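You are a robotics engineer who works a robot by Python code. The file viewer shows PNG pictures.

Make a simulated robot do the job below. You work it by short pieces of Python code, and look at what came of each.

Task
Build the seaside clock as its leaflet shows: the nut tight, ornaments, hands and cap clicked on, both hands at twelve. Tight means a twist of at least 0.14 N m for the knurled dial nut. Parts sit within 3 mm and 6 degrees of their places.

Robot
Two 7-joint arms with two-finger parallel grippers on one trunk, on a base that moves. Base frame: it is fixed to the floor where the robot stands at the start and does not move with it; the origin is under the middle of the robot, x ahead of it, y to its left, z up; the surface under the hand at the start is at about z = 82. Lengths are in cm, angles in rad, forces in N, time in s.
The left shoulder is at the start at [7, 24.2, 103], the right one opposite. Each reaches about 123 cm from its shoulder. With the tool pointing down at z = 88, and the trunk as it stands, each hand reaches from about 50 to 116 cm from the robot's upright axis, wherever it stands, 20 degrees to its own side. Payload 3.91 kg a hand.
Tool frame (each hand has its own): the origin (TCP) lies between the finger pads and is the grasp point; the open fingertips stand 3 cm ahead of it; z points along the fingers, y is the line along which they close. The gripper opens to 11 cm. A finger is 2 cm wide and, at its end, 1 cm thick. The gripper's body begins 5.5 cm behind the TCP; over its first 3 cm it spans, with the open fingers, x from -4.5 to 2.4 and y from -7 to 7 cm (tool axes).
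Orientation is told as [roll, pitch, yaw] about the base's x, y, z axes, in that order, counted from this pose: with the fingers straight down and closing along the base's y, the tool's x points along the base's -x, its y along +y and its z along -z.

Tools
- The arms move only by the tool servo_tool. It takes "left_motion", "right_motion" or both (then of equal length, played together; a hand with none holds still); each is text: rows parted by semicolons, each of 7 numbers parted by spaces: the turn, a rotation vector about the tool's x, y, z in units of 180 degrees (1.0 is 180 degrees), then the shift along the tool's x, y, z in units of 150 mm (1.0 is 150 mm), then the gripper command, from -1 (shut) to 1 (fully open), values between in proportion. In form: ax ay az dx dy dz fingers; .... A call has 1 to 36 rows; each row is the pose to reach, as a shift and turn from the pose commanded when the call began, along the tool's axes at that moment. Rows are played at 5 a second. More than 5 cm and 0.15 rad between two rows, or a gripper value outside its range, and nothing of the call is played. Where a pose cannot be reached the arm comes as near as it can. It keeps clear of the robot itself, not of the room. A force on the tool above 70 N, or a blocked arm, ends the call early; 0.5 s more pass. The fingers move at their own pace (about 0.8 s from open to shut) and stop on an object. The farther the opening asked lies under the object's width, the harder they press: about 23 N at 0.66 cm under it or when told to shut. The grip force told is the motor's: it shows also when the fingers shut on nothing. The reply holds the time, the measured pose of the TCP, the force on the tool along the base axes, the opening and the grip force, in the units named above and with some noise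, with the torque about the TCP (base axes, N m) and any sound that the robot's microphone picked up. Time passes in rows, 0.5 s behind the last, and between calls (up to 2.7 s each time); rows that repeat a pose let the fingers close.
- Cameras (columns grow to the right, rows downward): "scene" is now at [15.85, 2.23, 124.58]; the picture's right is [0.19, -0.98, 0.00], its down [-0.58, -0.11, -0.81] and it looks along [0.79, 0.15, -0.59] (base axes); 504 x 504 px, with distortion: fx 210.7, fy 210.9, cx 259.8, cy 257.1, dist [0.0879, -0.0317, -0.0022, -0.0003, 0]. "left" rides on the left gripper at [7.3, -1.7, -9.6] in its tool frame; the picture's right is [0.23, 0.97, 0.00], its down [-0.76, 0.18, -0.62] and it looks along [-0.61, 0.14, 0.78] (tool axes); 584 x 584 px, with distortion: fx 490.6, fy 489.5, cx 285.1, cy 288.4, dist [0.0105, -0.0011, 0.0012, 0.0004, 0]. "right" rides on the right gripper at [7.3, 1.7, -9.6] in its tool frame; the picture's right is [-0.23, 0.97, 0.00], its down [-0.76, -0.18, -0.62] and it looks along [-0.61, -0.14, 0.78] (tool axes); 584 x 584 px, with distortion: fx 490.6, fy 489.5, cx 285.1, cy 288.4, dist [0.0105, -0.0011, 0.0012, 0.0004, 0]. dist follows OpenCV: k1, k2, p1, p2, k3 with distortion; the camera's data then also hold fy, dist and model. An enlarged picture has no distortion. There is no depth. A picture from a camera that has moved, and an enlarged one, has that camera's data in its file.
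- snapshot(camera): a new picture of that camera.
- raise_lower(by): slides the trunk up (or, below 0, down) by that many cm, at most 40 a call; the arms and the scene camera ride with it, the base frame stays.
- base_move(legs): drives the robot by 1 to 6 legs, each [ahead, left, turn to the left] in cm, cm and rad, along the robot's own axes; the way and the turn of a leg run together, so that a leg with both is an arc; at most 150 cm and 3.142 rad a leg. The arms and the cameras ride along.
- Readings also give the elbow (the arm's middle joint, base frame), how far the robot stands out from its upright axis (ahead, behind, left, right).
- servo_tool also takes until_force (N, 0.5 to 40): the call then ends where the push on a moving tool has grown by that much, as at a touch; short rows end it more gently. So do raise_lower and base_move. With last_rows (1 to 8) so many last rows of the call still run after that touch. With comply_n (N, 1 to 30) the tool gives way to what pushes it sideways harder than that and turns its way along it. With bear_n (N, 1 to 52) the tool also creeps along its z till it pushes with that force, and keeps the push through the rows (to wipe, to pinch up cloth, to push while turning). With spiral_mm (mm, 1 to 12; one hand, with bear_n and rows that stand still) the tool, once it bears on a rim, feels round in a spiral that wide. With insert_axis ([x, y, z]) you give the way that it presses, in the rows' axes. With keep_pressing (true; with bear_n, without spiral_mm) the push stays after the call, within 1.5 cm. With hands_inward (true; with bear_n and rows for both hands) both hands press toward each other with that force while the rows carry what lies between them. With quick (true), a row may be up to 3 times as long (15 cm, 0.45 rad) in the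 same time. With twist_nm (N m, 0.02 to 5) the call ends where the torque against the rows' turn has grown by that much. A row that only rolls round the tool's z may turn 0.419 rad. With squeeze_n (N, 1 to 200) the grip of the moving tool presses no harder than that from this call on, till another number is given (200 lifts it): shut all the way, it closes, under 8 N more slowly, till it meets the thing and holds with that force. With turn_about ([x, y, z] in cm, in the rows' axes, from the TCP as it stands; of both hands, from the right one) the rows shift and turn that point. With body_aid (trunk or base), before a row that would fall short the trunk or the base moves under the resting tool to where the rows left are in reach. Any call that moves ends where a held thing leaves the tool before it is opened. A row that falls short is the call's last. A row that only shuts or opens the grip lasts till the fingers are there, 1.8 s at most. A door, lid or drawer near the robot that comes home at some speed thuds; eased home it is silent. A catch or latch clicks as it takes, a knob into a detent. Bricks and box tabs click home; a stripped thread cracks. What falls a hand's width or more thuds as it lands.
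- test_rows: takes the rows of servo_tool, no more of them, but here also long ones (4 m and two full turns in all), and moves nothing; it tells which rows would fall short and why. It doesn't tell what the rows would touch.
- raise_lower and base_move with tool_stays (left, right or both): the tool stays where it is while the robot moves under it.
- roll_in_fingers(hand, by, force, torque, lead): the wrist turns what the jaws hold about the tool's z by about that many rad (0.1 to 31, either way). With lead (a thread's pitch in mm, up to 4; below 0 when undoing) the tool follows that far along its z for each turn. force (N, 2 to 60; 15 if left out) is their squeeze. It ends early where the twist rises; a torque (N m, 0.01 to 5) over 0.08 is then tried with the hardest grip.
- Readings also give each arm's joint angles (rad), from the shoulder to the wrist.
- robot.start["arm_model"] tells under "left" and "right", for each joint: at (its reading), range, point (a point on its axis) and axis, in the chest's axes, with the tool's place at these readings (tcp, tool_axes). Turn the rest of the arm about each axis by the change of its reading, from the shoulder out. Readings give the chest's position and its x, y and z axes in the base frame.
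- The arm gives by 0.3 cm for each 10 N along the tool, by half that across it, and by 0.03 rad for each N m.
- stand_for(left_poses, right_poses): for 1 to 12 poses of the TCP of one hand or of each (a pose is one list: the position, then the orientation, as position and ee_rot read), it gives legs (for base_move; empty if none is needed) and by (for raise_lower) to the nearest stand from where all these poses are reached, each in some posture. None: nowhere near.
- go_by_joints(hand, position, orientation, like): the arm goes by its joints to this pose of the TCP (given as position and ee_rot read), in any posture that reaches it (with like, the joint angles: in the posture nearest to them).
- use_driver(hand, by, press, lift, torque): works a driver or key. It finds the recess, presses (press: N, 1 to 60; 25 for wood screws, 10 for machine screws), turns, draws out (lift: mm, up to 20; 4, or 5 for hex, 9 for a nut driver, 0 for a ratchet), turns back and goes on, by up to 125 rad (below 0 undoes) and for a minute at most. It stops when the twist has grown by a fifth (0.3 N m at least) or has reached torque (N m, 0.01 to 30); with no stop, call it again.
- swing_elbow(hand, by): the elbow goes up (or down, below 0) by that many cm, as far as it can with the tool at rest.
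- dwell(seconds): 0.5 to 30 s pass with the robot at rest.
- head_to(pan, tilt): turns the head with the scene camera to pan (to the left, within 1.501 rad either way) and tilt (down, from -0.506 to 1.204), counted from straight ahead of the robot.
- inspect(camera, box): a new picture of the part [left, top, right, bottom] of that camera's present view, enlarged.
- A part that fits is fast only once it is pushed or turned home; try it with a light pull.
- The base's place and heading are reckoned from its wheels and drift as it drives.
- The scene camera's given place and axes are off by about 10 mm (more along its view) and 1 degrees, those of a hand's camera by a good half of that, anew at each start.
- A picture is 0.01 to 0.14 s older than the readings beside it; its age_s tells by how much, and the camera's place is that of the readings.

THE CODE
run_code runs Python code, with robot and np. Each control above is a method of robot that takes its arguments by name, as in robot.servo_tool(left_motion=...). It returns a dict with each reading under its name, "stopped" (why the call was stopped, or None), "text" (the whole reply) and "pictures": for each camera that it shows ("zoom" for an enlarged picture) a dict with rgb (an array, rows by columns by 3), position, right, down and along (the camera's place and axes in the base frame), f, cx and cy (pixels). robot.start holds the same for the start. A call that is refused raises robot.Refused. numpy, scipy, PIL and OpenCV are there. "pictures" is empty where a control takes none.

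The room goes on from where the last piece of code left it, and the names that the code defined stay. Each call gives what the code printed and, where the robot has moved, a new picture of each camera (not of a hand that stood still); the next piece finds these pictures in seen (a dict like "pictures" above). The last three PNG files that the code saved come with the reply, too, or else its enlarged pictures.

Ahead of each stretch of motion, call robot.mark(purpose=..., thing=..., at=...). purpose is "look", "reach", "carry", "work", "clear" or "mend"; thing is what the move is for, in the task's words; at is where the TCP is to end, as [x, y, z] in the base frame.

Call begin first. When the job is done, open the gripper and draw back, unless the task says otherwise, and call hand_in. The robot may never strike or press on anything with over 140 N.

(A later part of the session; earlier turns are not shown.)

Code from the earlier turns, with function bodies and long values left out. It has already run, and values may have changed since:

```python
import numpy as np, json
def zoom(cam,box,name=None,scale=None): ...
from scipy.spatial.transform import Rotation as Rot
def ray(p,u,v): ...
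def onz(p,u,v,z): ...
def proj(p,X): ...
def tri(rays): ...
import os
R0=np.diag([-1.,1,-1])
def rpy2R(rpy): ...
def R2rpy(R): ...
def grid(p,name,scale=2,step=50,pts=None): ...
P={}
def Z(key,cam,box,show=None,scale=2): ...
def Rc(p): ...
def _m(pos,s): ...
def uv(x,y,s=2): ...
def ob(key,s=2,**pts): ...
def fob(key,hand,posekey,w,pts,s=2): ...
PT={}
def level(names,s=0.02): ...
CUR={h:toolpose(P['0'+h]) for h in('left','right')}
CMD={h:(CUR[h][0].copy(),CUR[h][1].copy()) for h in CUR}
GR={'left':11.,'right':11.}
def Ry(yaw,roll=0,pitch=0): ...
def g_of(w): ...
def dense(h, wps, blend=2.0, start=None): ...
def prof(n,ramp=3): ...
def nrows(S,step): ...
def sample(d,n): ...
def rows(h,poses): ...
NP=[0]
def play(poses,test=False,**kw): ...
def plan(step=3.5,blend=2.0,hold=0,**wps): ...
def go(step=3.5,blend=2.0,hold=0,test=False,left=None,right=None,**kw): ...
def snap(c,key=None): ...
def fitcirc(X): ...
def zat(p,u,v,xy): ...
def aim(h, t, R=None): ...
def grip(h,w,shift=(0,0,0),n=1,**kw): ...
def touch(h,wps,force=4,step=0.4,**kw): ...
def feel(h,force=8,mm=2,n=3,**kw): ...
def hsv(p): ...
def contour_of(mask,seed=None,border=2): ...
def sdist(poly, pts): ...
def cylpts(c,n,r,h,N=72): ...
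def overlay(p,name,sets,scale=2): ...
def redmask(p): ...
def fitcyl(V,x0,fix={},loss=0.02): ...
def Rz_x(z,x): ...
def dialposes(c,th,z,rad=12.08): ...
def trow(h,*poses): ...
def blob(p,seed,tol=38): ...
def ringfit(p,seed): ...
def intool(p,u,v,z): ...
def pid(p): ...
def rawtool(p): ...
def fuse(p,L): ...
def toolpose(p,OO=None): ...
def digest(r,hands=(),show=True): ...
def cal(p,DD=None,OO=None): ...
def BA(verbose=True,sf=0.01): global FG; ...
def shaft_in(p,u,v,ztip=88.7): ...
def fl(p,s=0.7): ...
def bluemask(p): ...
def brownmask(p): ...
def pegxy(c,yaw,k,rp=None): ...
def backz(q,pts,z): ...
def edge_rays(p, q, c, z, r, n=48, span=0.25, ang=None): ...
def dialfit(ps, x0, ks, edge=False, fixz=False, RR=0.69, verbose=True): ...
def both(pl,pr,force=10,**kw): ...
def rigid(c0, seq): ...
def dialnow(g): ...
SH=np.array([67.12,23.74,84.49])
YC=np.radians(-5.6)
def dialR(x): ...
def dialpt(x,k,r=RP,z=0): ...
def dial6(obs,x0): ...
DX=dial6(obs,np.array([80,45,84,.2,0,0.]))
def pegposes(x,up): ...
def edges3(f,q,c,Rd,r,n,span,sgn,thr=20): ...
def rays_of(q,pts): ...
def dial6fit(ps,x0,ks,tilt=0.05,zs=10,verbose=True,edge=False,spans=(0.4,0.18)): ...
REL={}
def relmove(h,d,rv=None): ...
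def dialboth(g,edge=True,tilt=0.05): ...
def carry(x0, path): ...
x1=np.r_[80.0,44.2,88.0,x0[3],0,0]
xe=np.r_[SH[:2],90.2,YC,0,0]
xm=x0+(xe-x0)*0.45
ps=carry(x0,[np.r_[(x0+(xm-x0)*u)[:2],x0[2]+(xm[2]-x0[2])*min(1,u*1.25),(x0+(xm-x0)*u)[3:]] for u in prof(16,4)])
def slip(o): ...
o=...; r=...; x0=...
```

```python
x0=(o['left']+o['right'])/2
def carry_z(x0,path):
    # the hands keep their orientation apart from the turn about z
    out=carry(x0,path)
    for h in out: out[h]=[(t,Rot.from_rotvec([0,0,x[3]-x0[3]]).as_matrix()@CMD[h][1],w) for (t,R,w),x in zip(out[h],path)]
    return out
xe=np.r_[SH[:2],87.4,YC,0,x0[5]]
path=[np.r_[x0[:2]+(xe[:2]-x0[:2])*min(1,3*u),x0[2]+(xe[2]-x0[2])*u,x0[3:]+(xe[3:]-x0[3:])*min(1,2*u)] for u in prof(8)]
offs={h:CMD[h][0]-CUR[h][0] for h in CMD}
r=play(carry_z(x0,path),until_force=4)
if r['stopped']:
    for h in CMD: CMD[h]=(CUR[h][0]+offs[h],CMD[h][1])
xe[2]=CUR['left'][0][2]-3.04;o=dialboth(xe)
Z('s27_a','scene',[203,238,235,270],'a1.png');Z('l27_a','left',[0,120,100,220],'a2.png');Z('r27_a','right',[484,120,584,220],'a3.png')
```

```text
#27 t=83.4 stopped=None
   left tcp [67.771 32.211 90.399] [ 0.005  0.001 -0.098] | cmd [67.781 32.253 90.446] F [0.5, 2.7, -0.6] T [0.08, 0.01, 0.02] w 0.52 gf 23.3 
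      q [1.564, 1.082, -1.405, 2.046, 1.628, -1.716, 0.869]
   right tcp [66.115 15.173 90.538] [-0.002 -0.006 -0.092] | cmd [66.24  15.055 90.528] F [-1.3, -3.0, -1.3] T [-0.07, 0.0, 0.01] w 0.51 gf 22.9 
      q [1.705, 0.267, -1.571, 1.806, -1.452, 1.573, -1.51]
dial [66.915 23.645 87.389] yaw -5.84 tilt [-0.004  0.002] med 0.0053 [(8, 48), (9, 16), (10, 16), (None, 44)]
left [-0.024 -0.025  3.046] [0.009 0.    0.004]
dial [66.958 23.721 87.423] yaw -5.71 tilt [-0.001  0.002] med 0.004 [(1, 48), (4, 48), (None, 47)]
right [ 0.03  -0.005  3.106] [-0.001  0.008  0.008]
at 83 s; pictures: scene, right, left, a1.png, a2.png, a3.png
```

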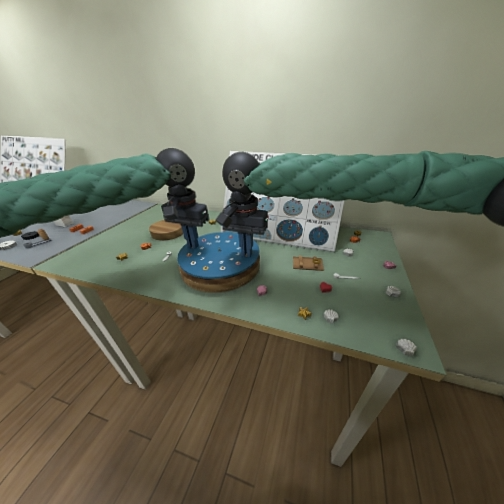

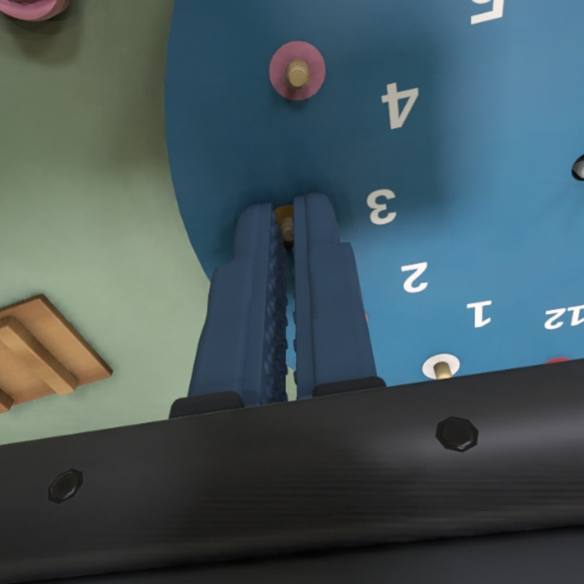

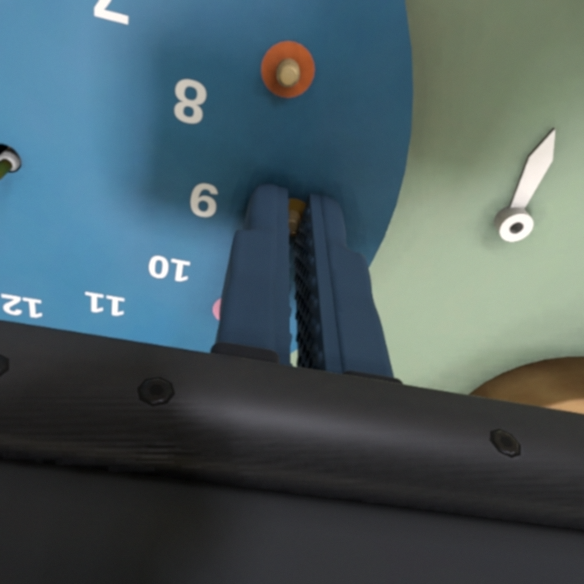

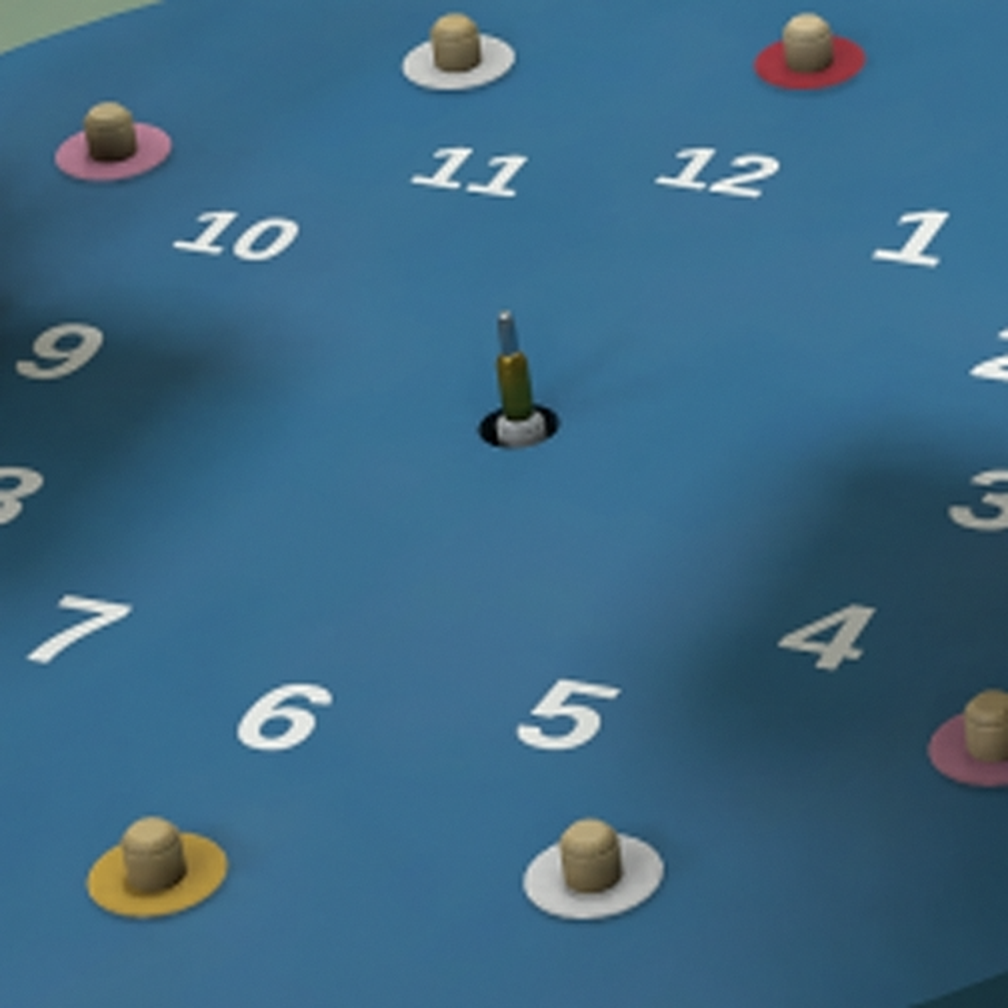

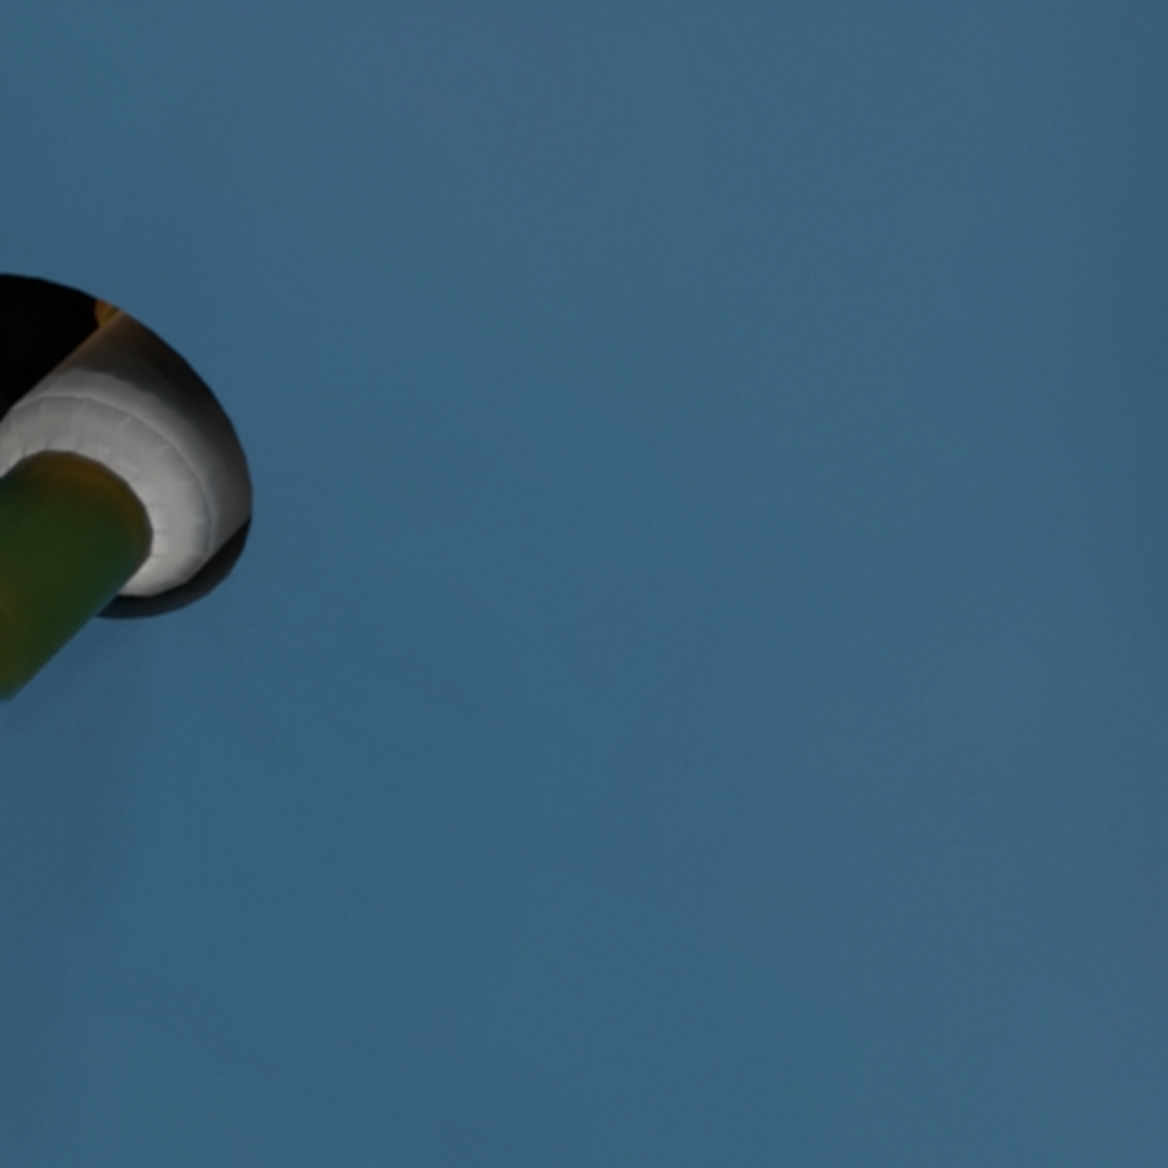

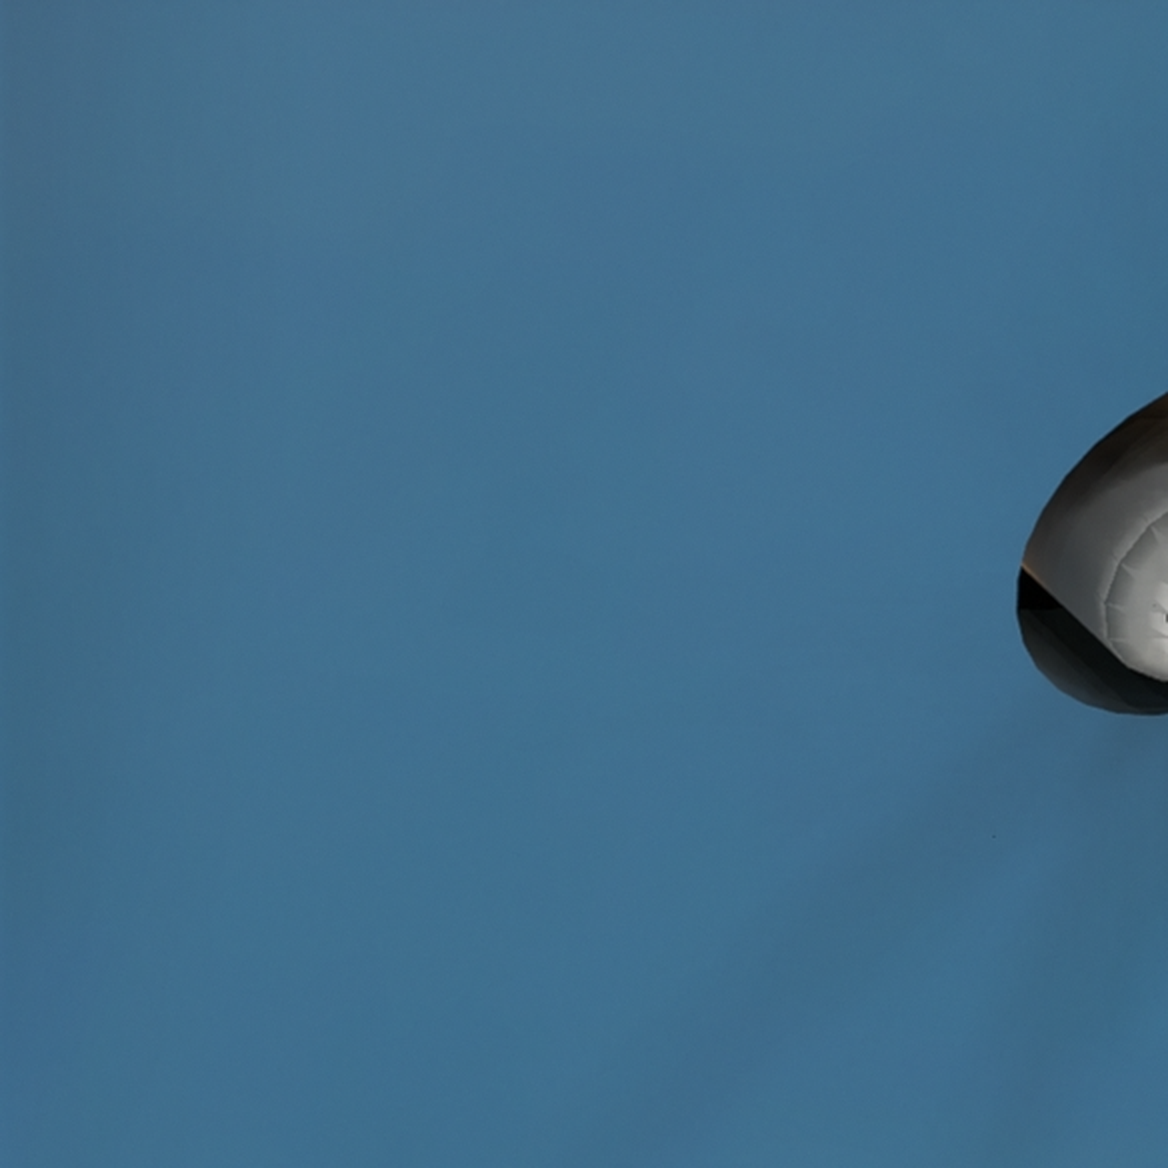

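```python
x0=(o['left']+o['right'])/2
xe=x0+np.array([0.11,0.035,-2.15,np.radians(0.1),0,0])
path=[np.r_[x0[:2]+(xe[:2]-x0[:2])*min(1,6*u),x0[2]+(xe[2]-x0[2])*u,x0[3:]+(xe[3:]-x0[3:])*min(1,4*u)] for u in prof(11)]
offs={h:CMD[h][0]-CUR[h][0] for h in CMD}
r=play(carry_z(x0,path),until_force=5)
if r['stopped']:
    for h in CMD: CMD[h]=(CUR[h][0]+offs[h],CMD[h][1])
xe[2]=CUR['left'][0][2]-3.04;o=dialboth(xe)
Z('s28_a','scene',[170,215,270,315],'a1.png');Z('s28_b','scene',[210,225,252,267],'a2.png')
```

```text
#28 t=86.1 stopped=stopped in row 11 (right hand): the force on the tool changed by as much as was asked; the
   left tcp [67.866 32.212 88.547] [ 0.003  0.002 -0.091] | cmd [67.876 32.289 88.296] F [0.2, 0.0, 0.5] T [0.02, 0.0, 0.04] w 0.52 gf 22.9 
      q [1.538, 1.084, -1.412, 2.046, 1.606, -1.695, 0.871]
   right tcp [66.383 15.189 88.577] [ 0.001 -0.006 -0.083] | cmd [66.365 15.089 88.378] F [0.1, 0.6, -0.4] T [-0.01, 0.06, 0.01] w 0.51 gf 23.2 
      q [1.684, 0.269, -1.585, 1.806, -1.473, 1.559, -1.522]
dial [67.067 23.633 85.547] yaw -5.4 tilt [-0.003  0.003] med 0.0065 [(8, 48), (9, 18), (10, 16), (None, 44)]
left [-0.019 -0.026  3.032] [0.007 0.001 0.003]
dial [67.181 23.755 85.473] yaw -5.39 tilt [ 0.001 -0.001] med 0.0038 [(1, 48), (4, 48), (None, 47)]
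right [0.027 0.002 3.113] [-0.     0.005  0.011]
at 86 s; pictures: scene, right, left, a1.png, a2.png
```

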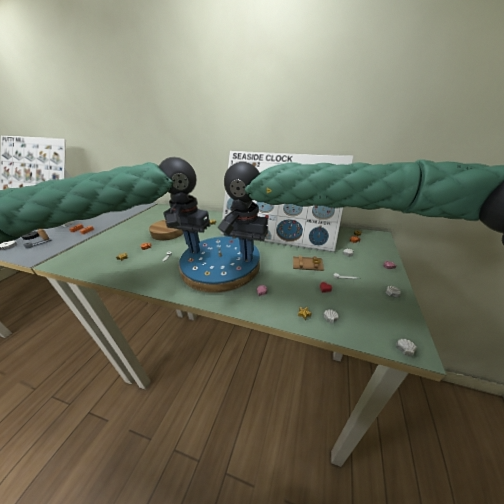

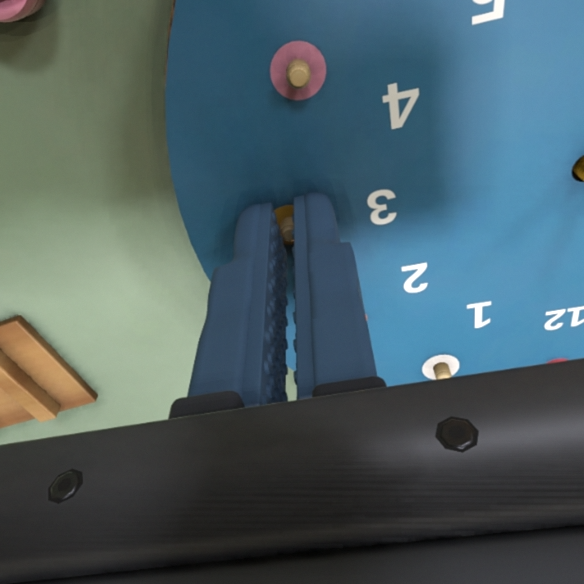

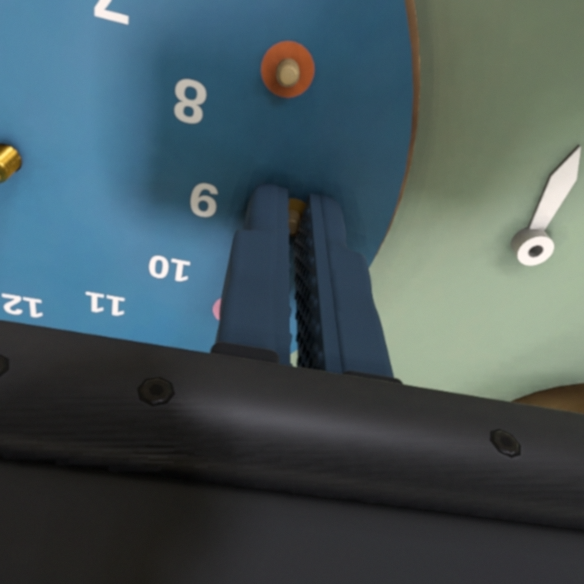

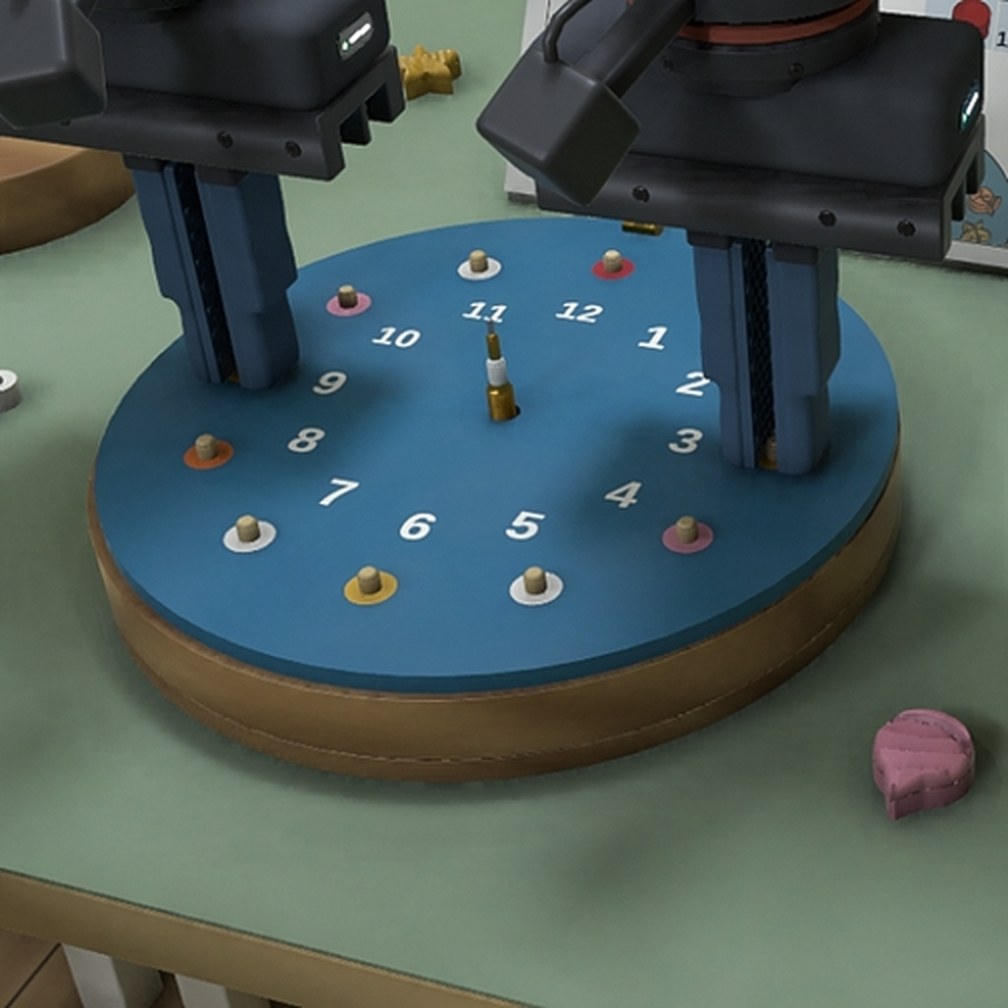

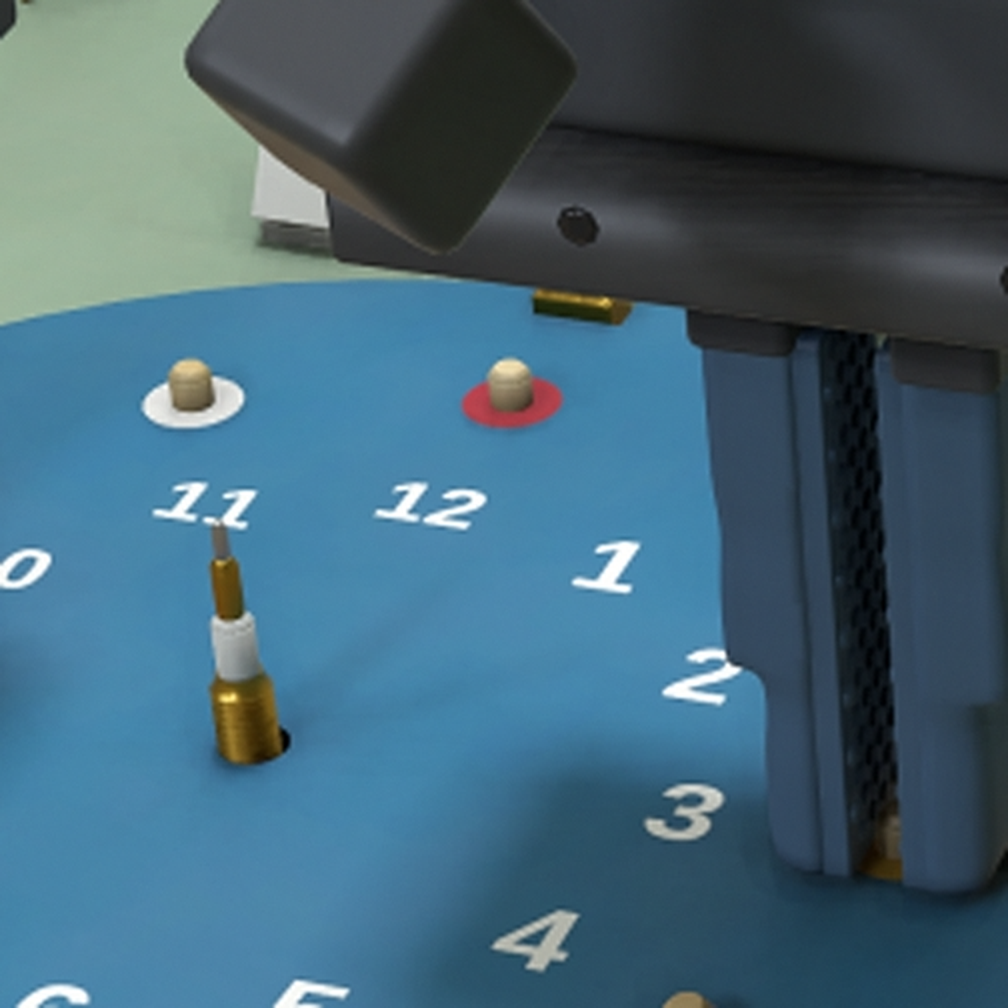

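```python
print(sorted(os.listdir('pics'))[:30])
for n in('st1','st2','st3','yw','nut'): print(n,PT[n])
c,rr,_=fitcirc([PT['st1'],PT['st2'],PT['st3']]);print(c,rr,[np.degrees(np.arctan2(*(PT[n][:2]-c)[::-1])).round(1) for n in('st1','st2','st3')])
Z('s28_c','scene',[105,230,180,290],'a1.png')
q=cal(P['s28_c']);grid(q,'a1.png',2,pts=proj(q,np.array([PT[n] for n in('st1','st2','st3','hh','ht')])))
```

```text
['000_left.json', '000_left.png', '000_right.json', '000_right.png', '000_scene.json', '000_scene.png', '001_left.json', '001_left.png', '001_right.json', '001_right.png', '001_scene.json', '001_scene.png', '002_zoom.json', '002_zoom.png', '003_zoom.json', '003_zoom.png', '004_zoom.json', '004_zoom.png', '005_zoom.json', '005_zoom.png', '006_zoom.json', '006_zoom.png', '007_zoom.json', '007_zoom.png', '008_zoom.json', '008_zoom.png', '009_zoom.json', '009_zoom.png', '010_zoom.json', '010_zoom.png']
st1 [63.922 55.319 81.971]
st2 [65.557 54.349 81.988]
st3 [64.266 57.155 81.984]
yw [72.278 -5.133 83.327]
nut [ 94.464 -20.901  82.826]
[65.424 55.988] 1.644037711057777 [np.float64(-156.0), np.float64(-85.4), np.float64(134.7)]
at 86 s; pictures: a1.png
```

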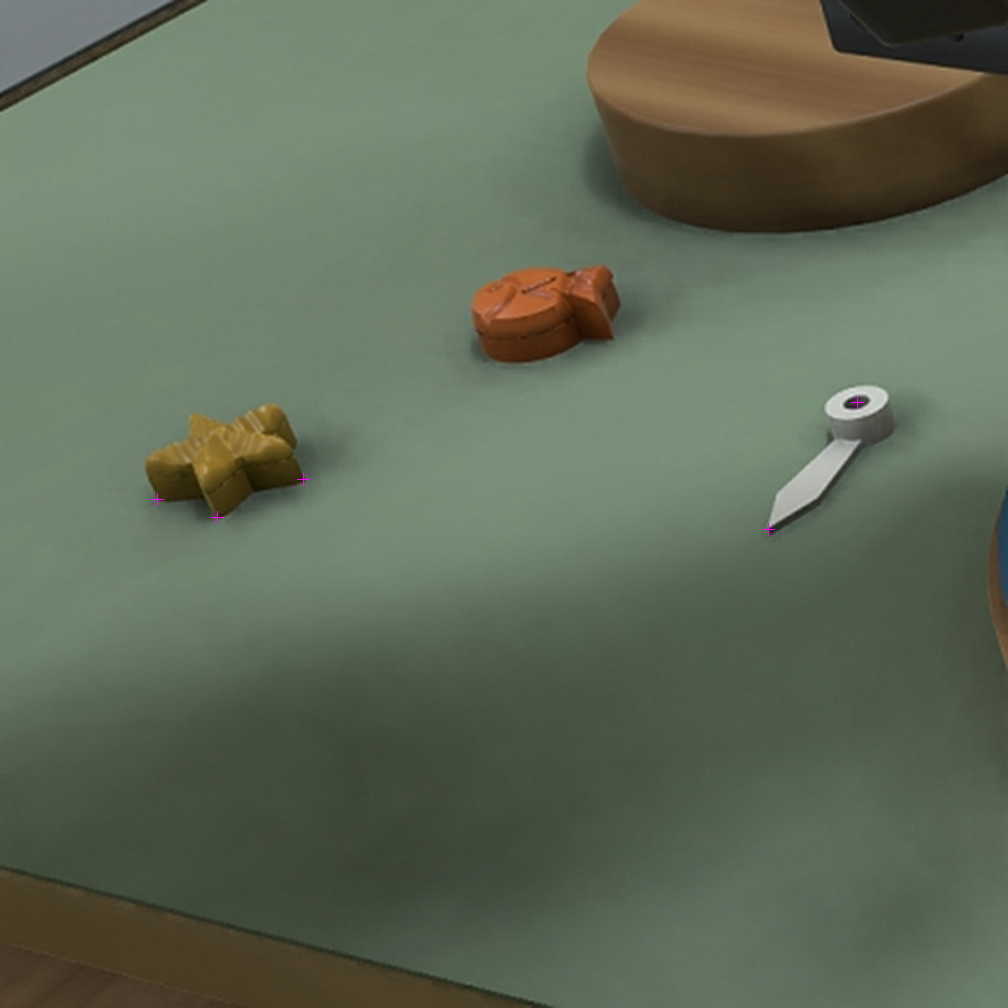

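```python
YW=np.array([72.28,-5.13,83.33])
tl=np.array([65.41,55.98,88.3]);tr=YW+[0,0,5.3]
aL,RL=aim('left',tl,Ry(np.radians(5.7)));aR,RR=aim('right',tr,Ry(np.radians(3.3)))
pre={}
for h in CMD:
    t,R=CMD[h];t=t+[-0.02,0.07,0];pre[h]=[(t,R,0),(t,R,0),(t,R,1.8),(t,R,1.8),(t,R,1.8)]
dl=dense('left',[(pre['left'][-1][0]+[0,0,4],None,2.5),(aL+[0,-3,3.5],RL,4.4),(aL,)],2.5,start=pre['left'][-1][:2])
dr=dense('right',[(pre['right'][-1][0]+[0,0,4],None,2.5),(aR+[-.6,2.5,3.5],RR,3.5),(aR,)],2.5,start=pre['right'][-1][:2])
n=nrows(dl[0][-1],3.0)
ps={'left':pre['left']+[(t,R,max(w,1.8)) for t,R,w in sample(dl,n)],'right':pre['right']+[(t,R,max(w,1.8)) for t,R,w in sample(dr,n)]}
robot.mark(purpose='reach',thing='brass washer',at=tr.tolist())
r=play(ps)
Z('s29_a','scene',[170,215,270,315],'a1.png');Z('r29_a','right',[200,100,380,280],'a2.png');Z('l29_a','left',[200,100,380,280],'a3.png')
DL=dial6fit([P['s29_a']],[67.1,23.75,85.47,YC,0,0],range(12),tilt=0.001,zs=0.001)
```

```text
#29 t=90.7 stopped=None
   left tcp [65.84  56.087 88.494] [-0.004  0.002  0.099] | cmd [65.42  56.022 88.348] F [0.5, 0.4, -0.1] T [0.0, 0.04, 0.02] w 4.43 gf 0.1 
      q [1.51, 1.4, -1.388, 1.909, 1.599, -1.681, 0.609]
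   right tcp [72.238 -5.384 88.799] [0.001 0.    0.049] | cmd [72.406 -5.248 88.62 ] F [0.4, -0.4, 0.4] T [-0.04, -0.01, -0.01] w 3.51 gf 0.0 
      q [1.663, 0.613, -1.569, 1.887, -1.491, 1.593, -1.916]
dial [67.105 23.801 85.47 ] yaw -5.09 tilt [ 0.001 -0.002] med 0.0157 [(0, 42), (1, 43), (2, 43), (3, 44), (4, 46), (5, 46), (6, 45), (7, 44), (8, 44), (9, 42), (10, 42), (11, 42)]
at 91 s; pictures: scene, right, left, a1.png, a2.png, a3.png
```

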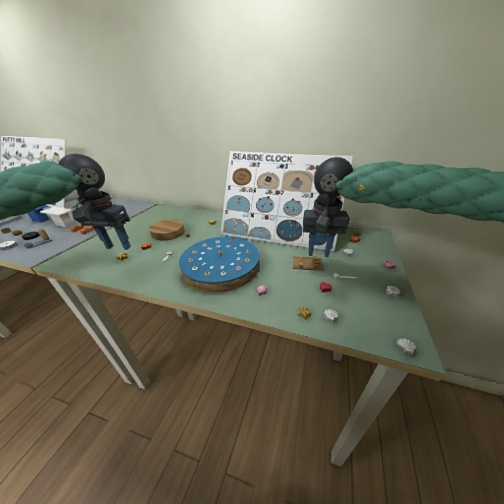

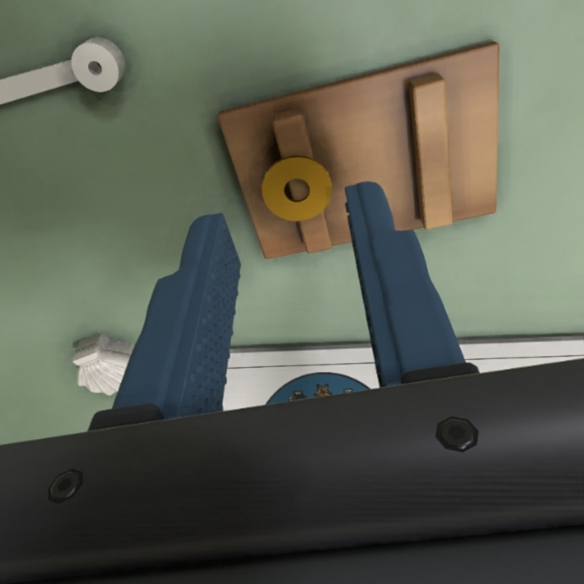

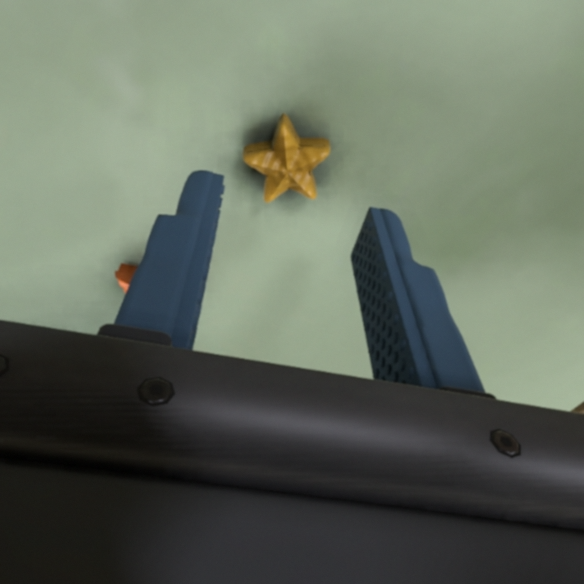

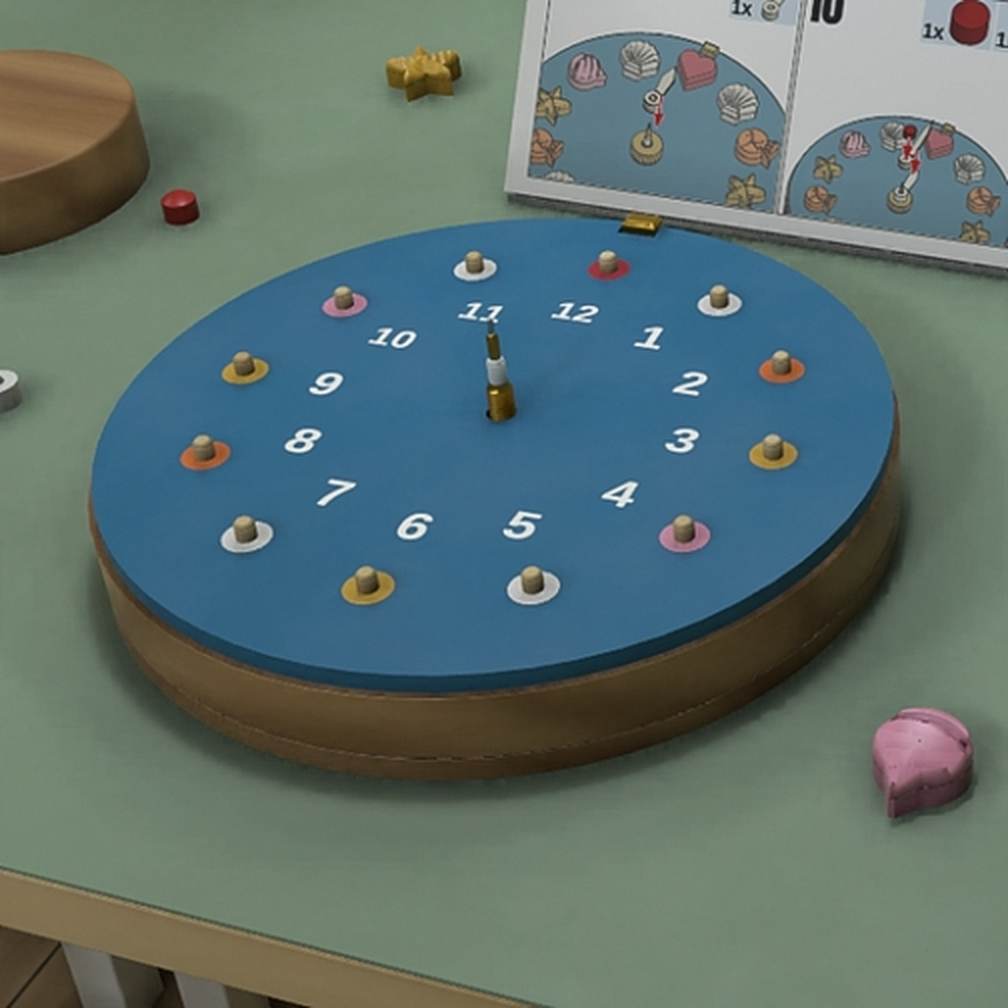

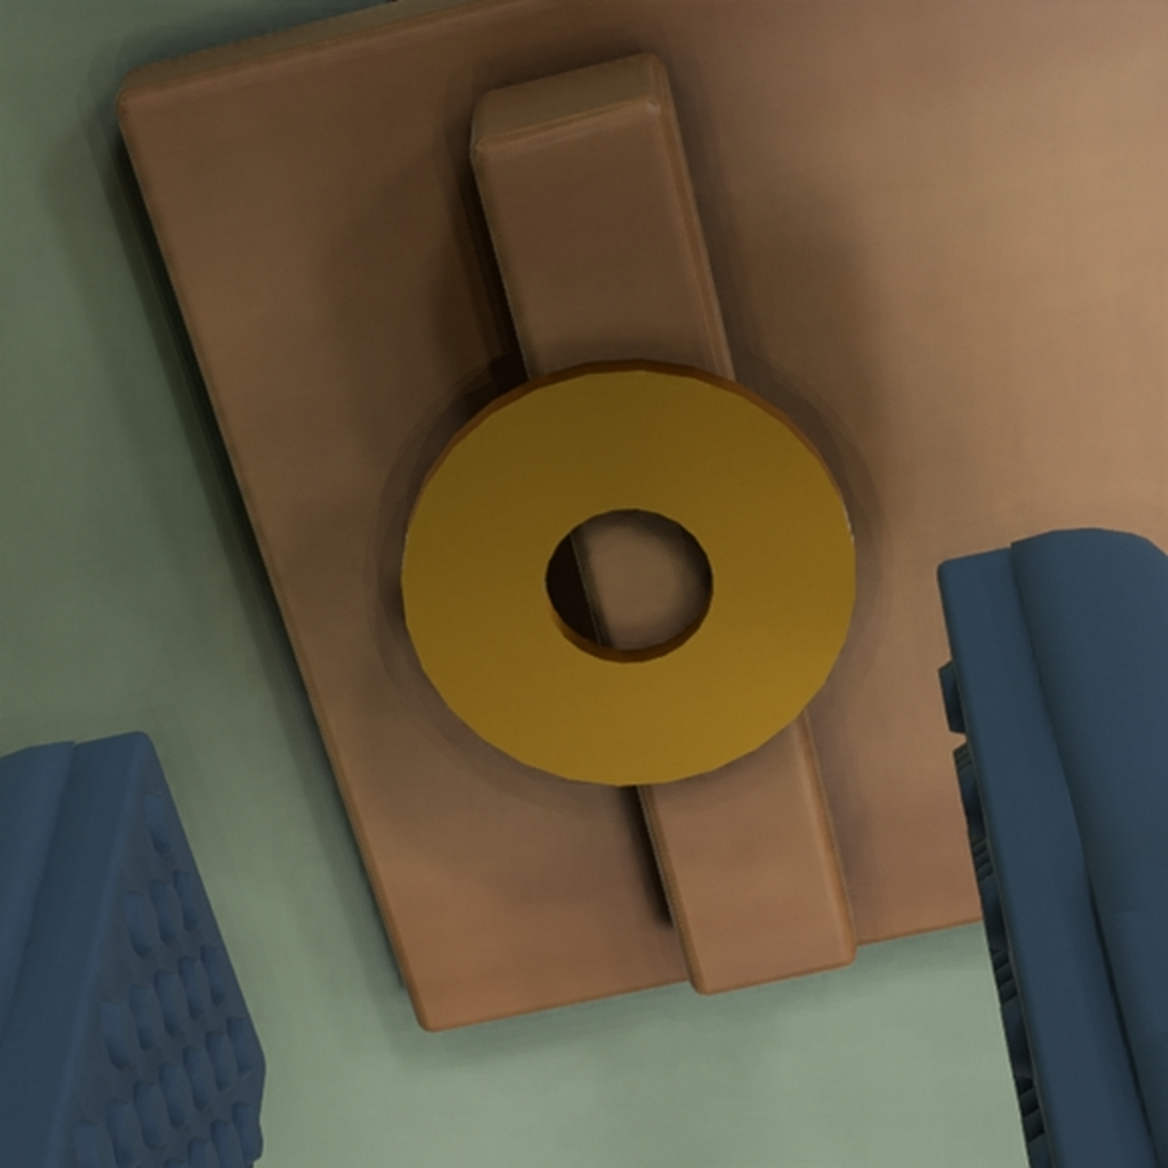

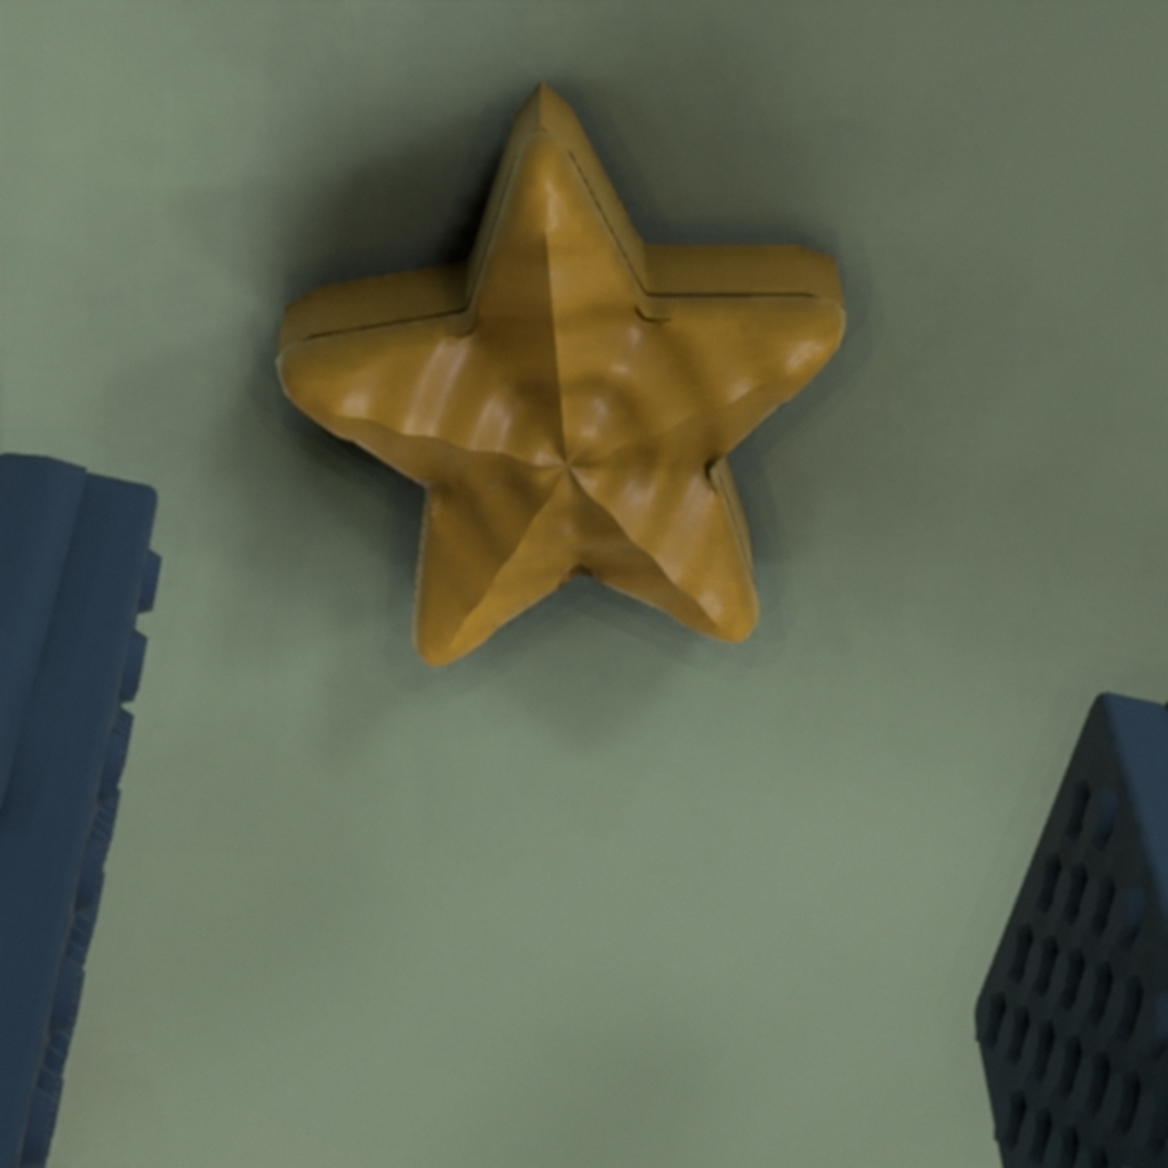

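```python
p=P['r29_a'];t,R=CUR['right']
for z in(5.3,5.45,5.6): print(z,intool(p,*uv(629,585),z),np.linalg.norm(intool(p,*uv(402,583),z)-intool(p,*uv(855,572),z)))
print(R.T@(YW-t))
e=intool(p,*uv(629,585),5.46)
a,Ra=relmove('right',e-[0,0,2.62])
r=go(right=[(a+[0,0,1.6],Ra,3.3),(a,)],step=0.9,blend=.6)
Z('r30_a','right',[200,130,380,310],'a1.png')
```

```text
5.3 [0.033 0.266 5.3  ] 2.374521936322134
5.45 [-0.041  0.252  5.45 ] 2.3979751838979997
5.6 [-0.116  0.237  5.6  ] 2.4214284314738657
[-0.055  0.248  5.469]
#30 t=92.2 stopped=None
   right tcp [72.351 -4.98  86.016] [-0.002  0.001  0.049] | cmd [72.439 -4.993 85.78 ] F [0.1, 0.0, -0.7] T [0.0, -0.01, 0.0] w 3.29 gf 0.1 
      q [1.642, 0.606, -1.597, 1.885, -1.517, 1.564, -1.913]
at 92 s; pictures: scene, right, a1.png
```

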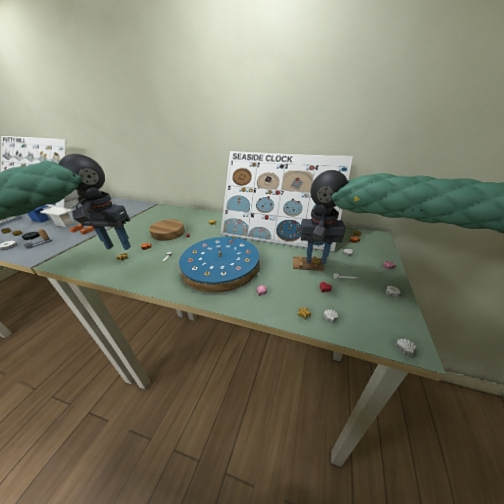

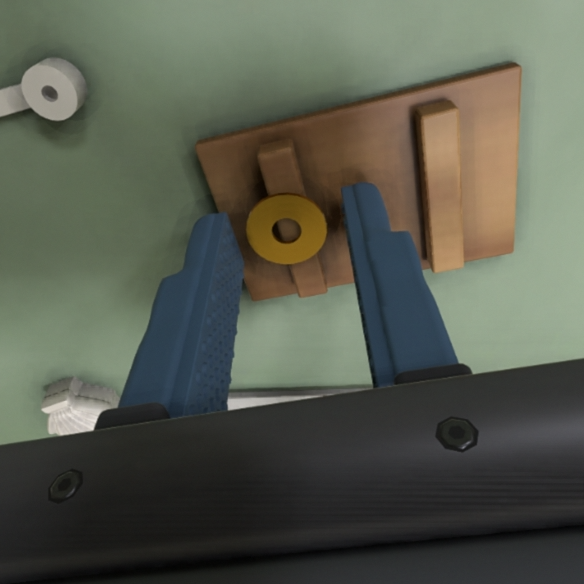

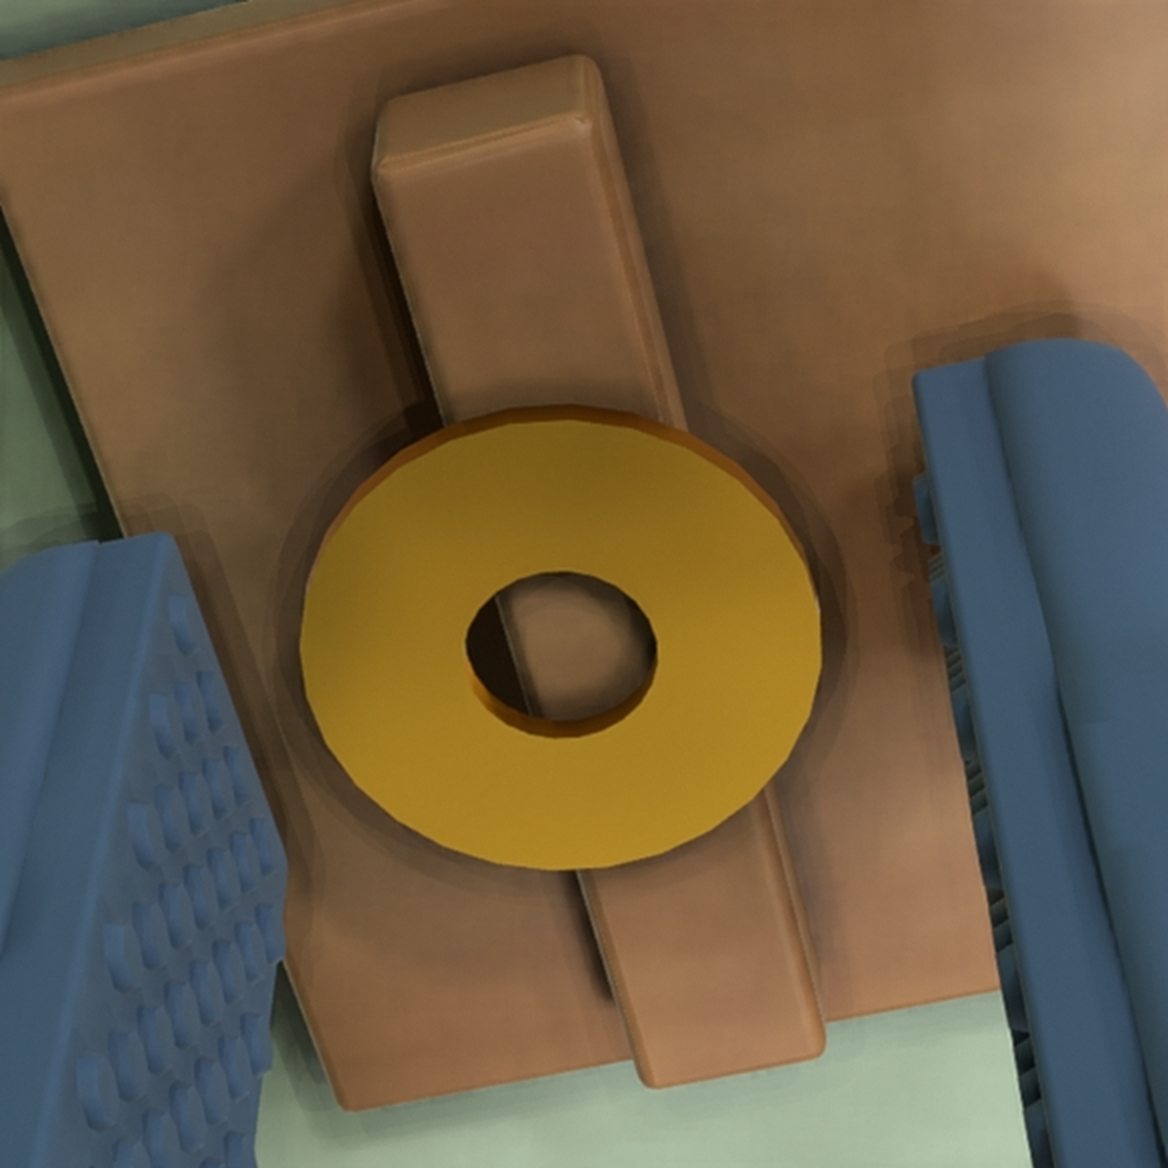

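```python
p=P['r30_a']
def depth_by_width(p,a,b,w):
    zs=np.linspace(1,8,141);ws=[np.linalg.norm(intool(p,*uv(*a),z)-intool(p,*uv(*b),z)) for z in zs];return float(np.interp(w,ws,zs))
z=depth_by_width(p,(300,650),(822,642),2.4);e=intool(p,*uv(561,655),z);print(e)
r=grip('right',0,CUR['right'][1]@np.array([e[0]*.7,e[1]*.5,max(0,z-2.66)]),n=6,squeeze_n=8)
if 2.0<r['right_grip_width']<2.6:
    robot.mark(purpose='carry',thing='brass washer',at=[SH[0],SH[1],88.6])
    a,Ra=aim('right',[SH[0],SH[1],92.3],Ry(YC));c=CMD['right'][0]
    r=go(right=[(c+[0,0,5],),(a+[.6,-4,1.5],Ra),(a,)],step=3,blend=3)
    Z('r32_a','right',[200,130,380,310],'a1.png')
    x=dial6fit([P['32right']],DL,range(12),tilt=0.005)
```

```text
[ 0.097 -0.075  2.68 ]
#31 t=94.4 stopped=None
   right tcp [72.244 -5.086 86.035] [-0.007  0.007  0.05 ] | cmd [72.374 -5.034 85.76 ] F [-0.3, -0.7, 0.2] T [-0.01, -0.01, -0.01] w 2.37 gf 6.1 
      q [1.642, 0.606, -1.599, 1.883, -1.513, 1.569, -1.913]
#32 t=97.8 stopped=None
   right tcp [67.227 23.864 91.913] [ 0.006 -0.007 -0.094] | cmd [67.25  23.791 92.025] F [0.0, 0.0, -0.4] T [0.02, 0.0, 0.02] w 2.37 gf 6.6 
      q [1.705, 0.11, -1.553, 1.642, -1.452, 1.583, -1.513]
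dial [67.028 23.807 85.461] yaw -5.21 tilt [-0.002 -0.002] med 0.007 [(0, 46), (2, 48), (3, 48), (4, 48), (9, 48), (10, 48), (11, 37)]
at 98 s; pictures: scene, right, a1.png
```

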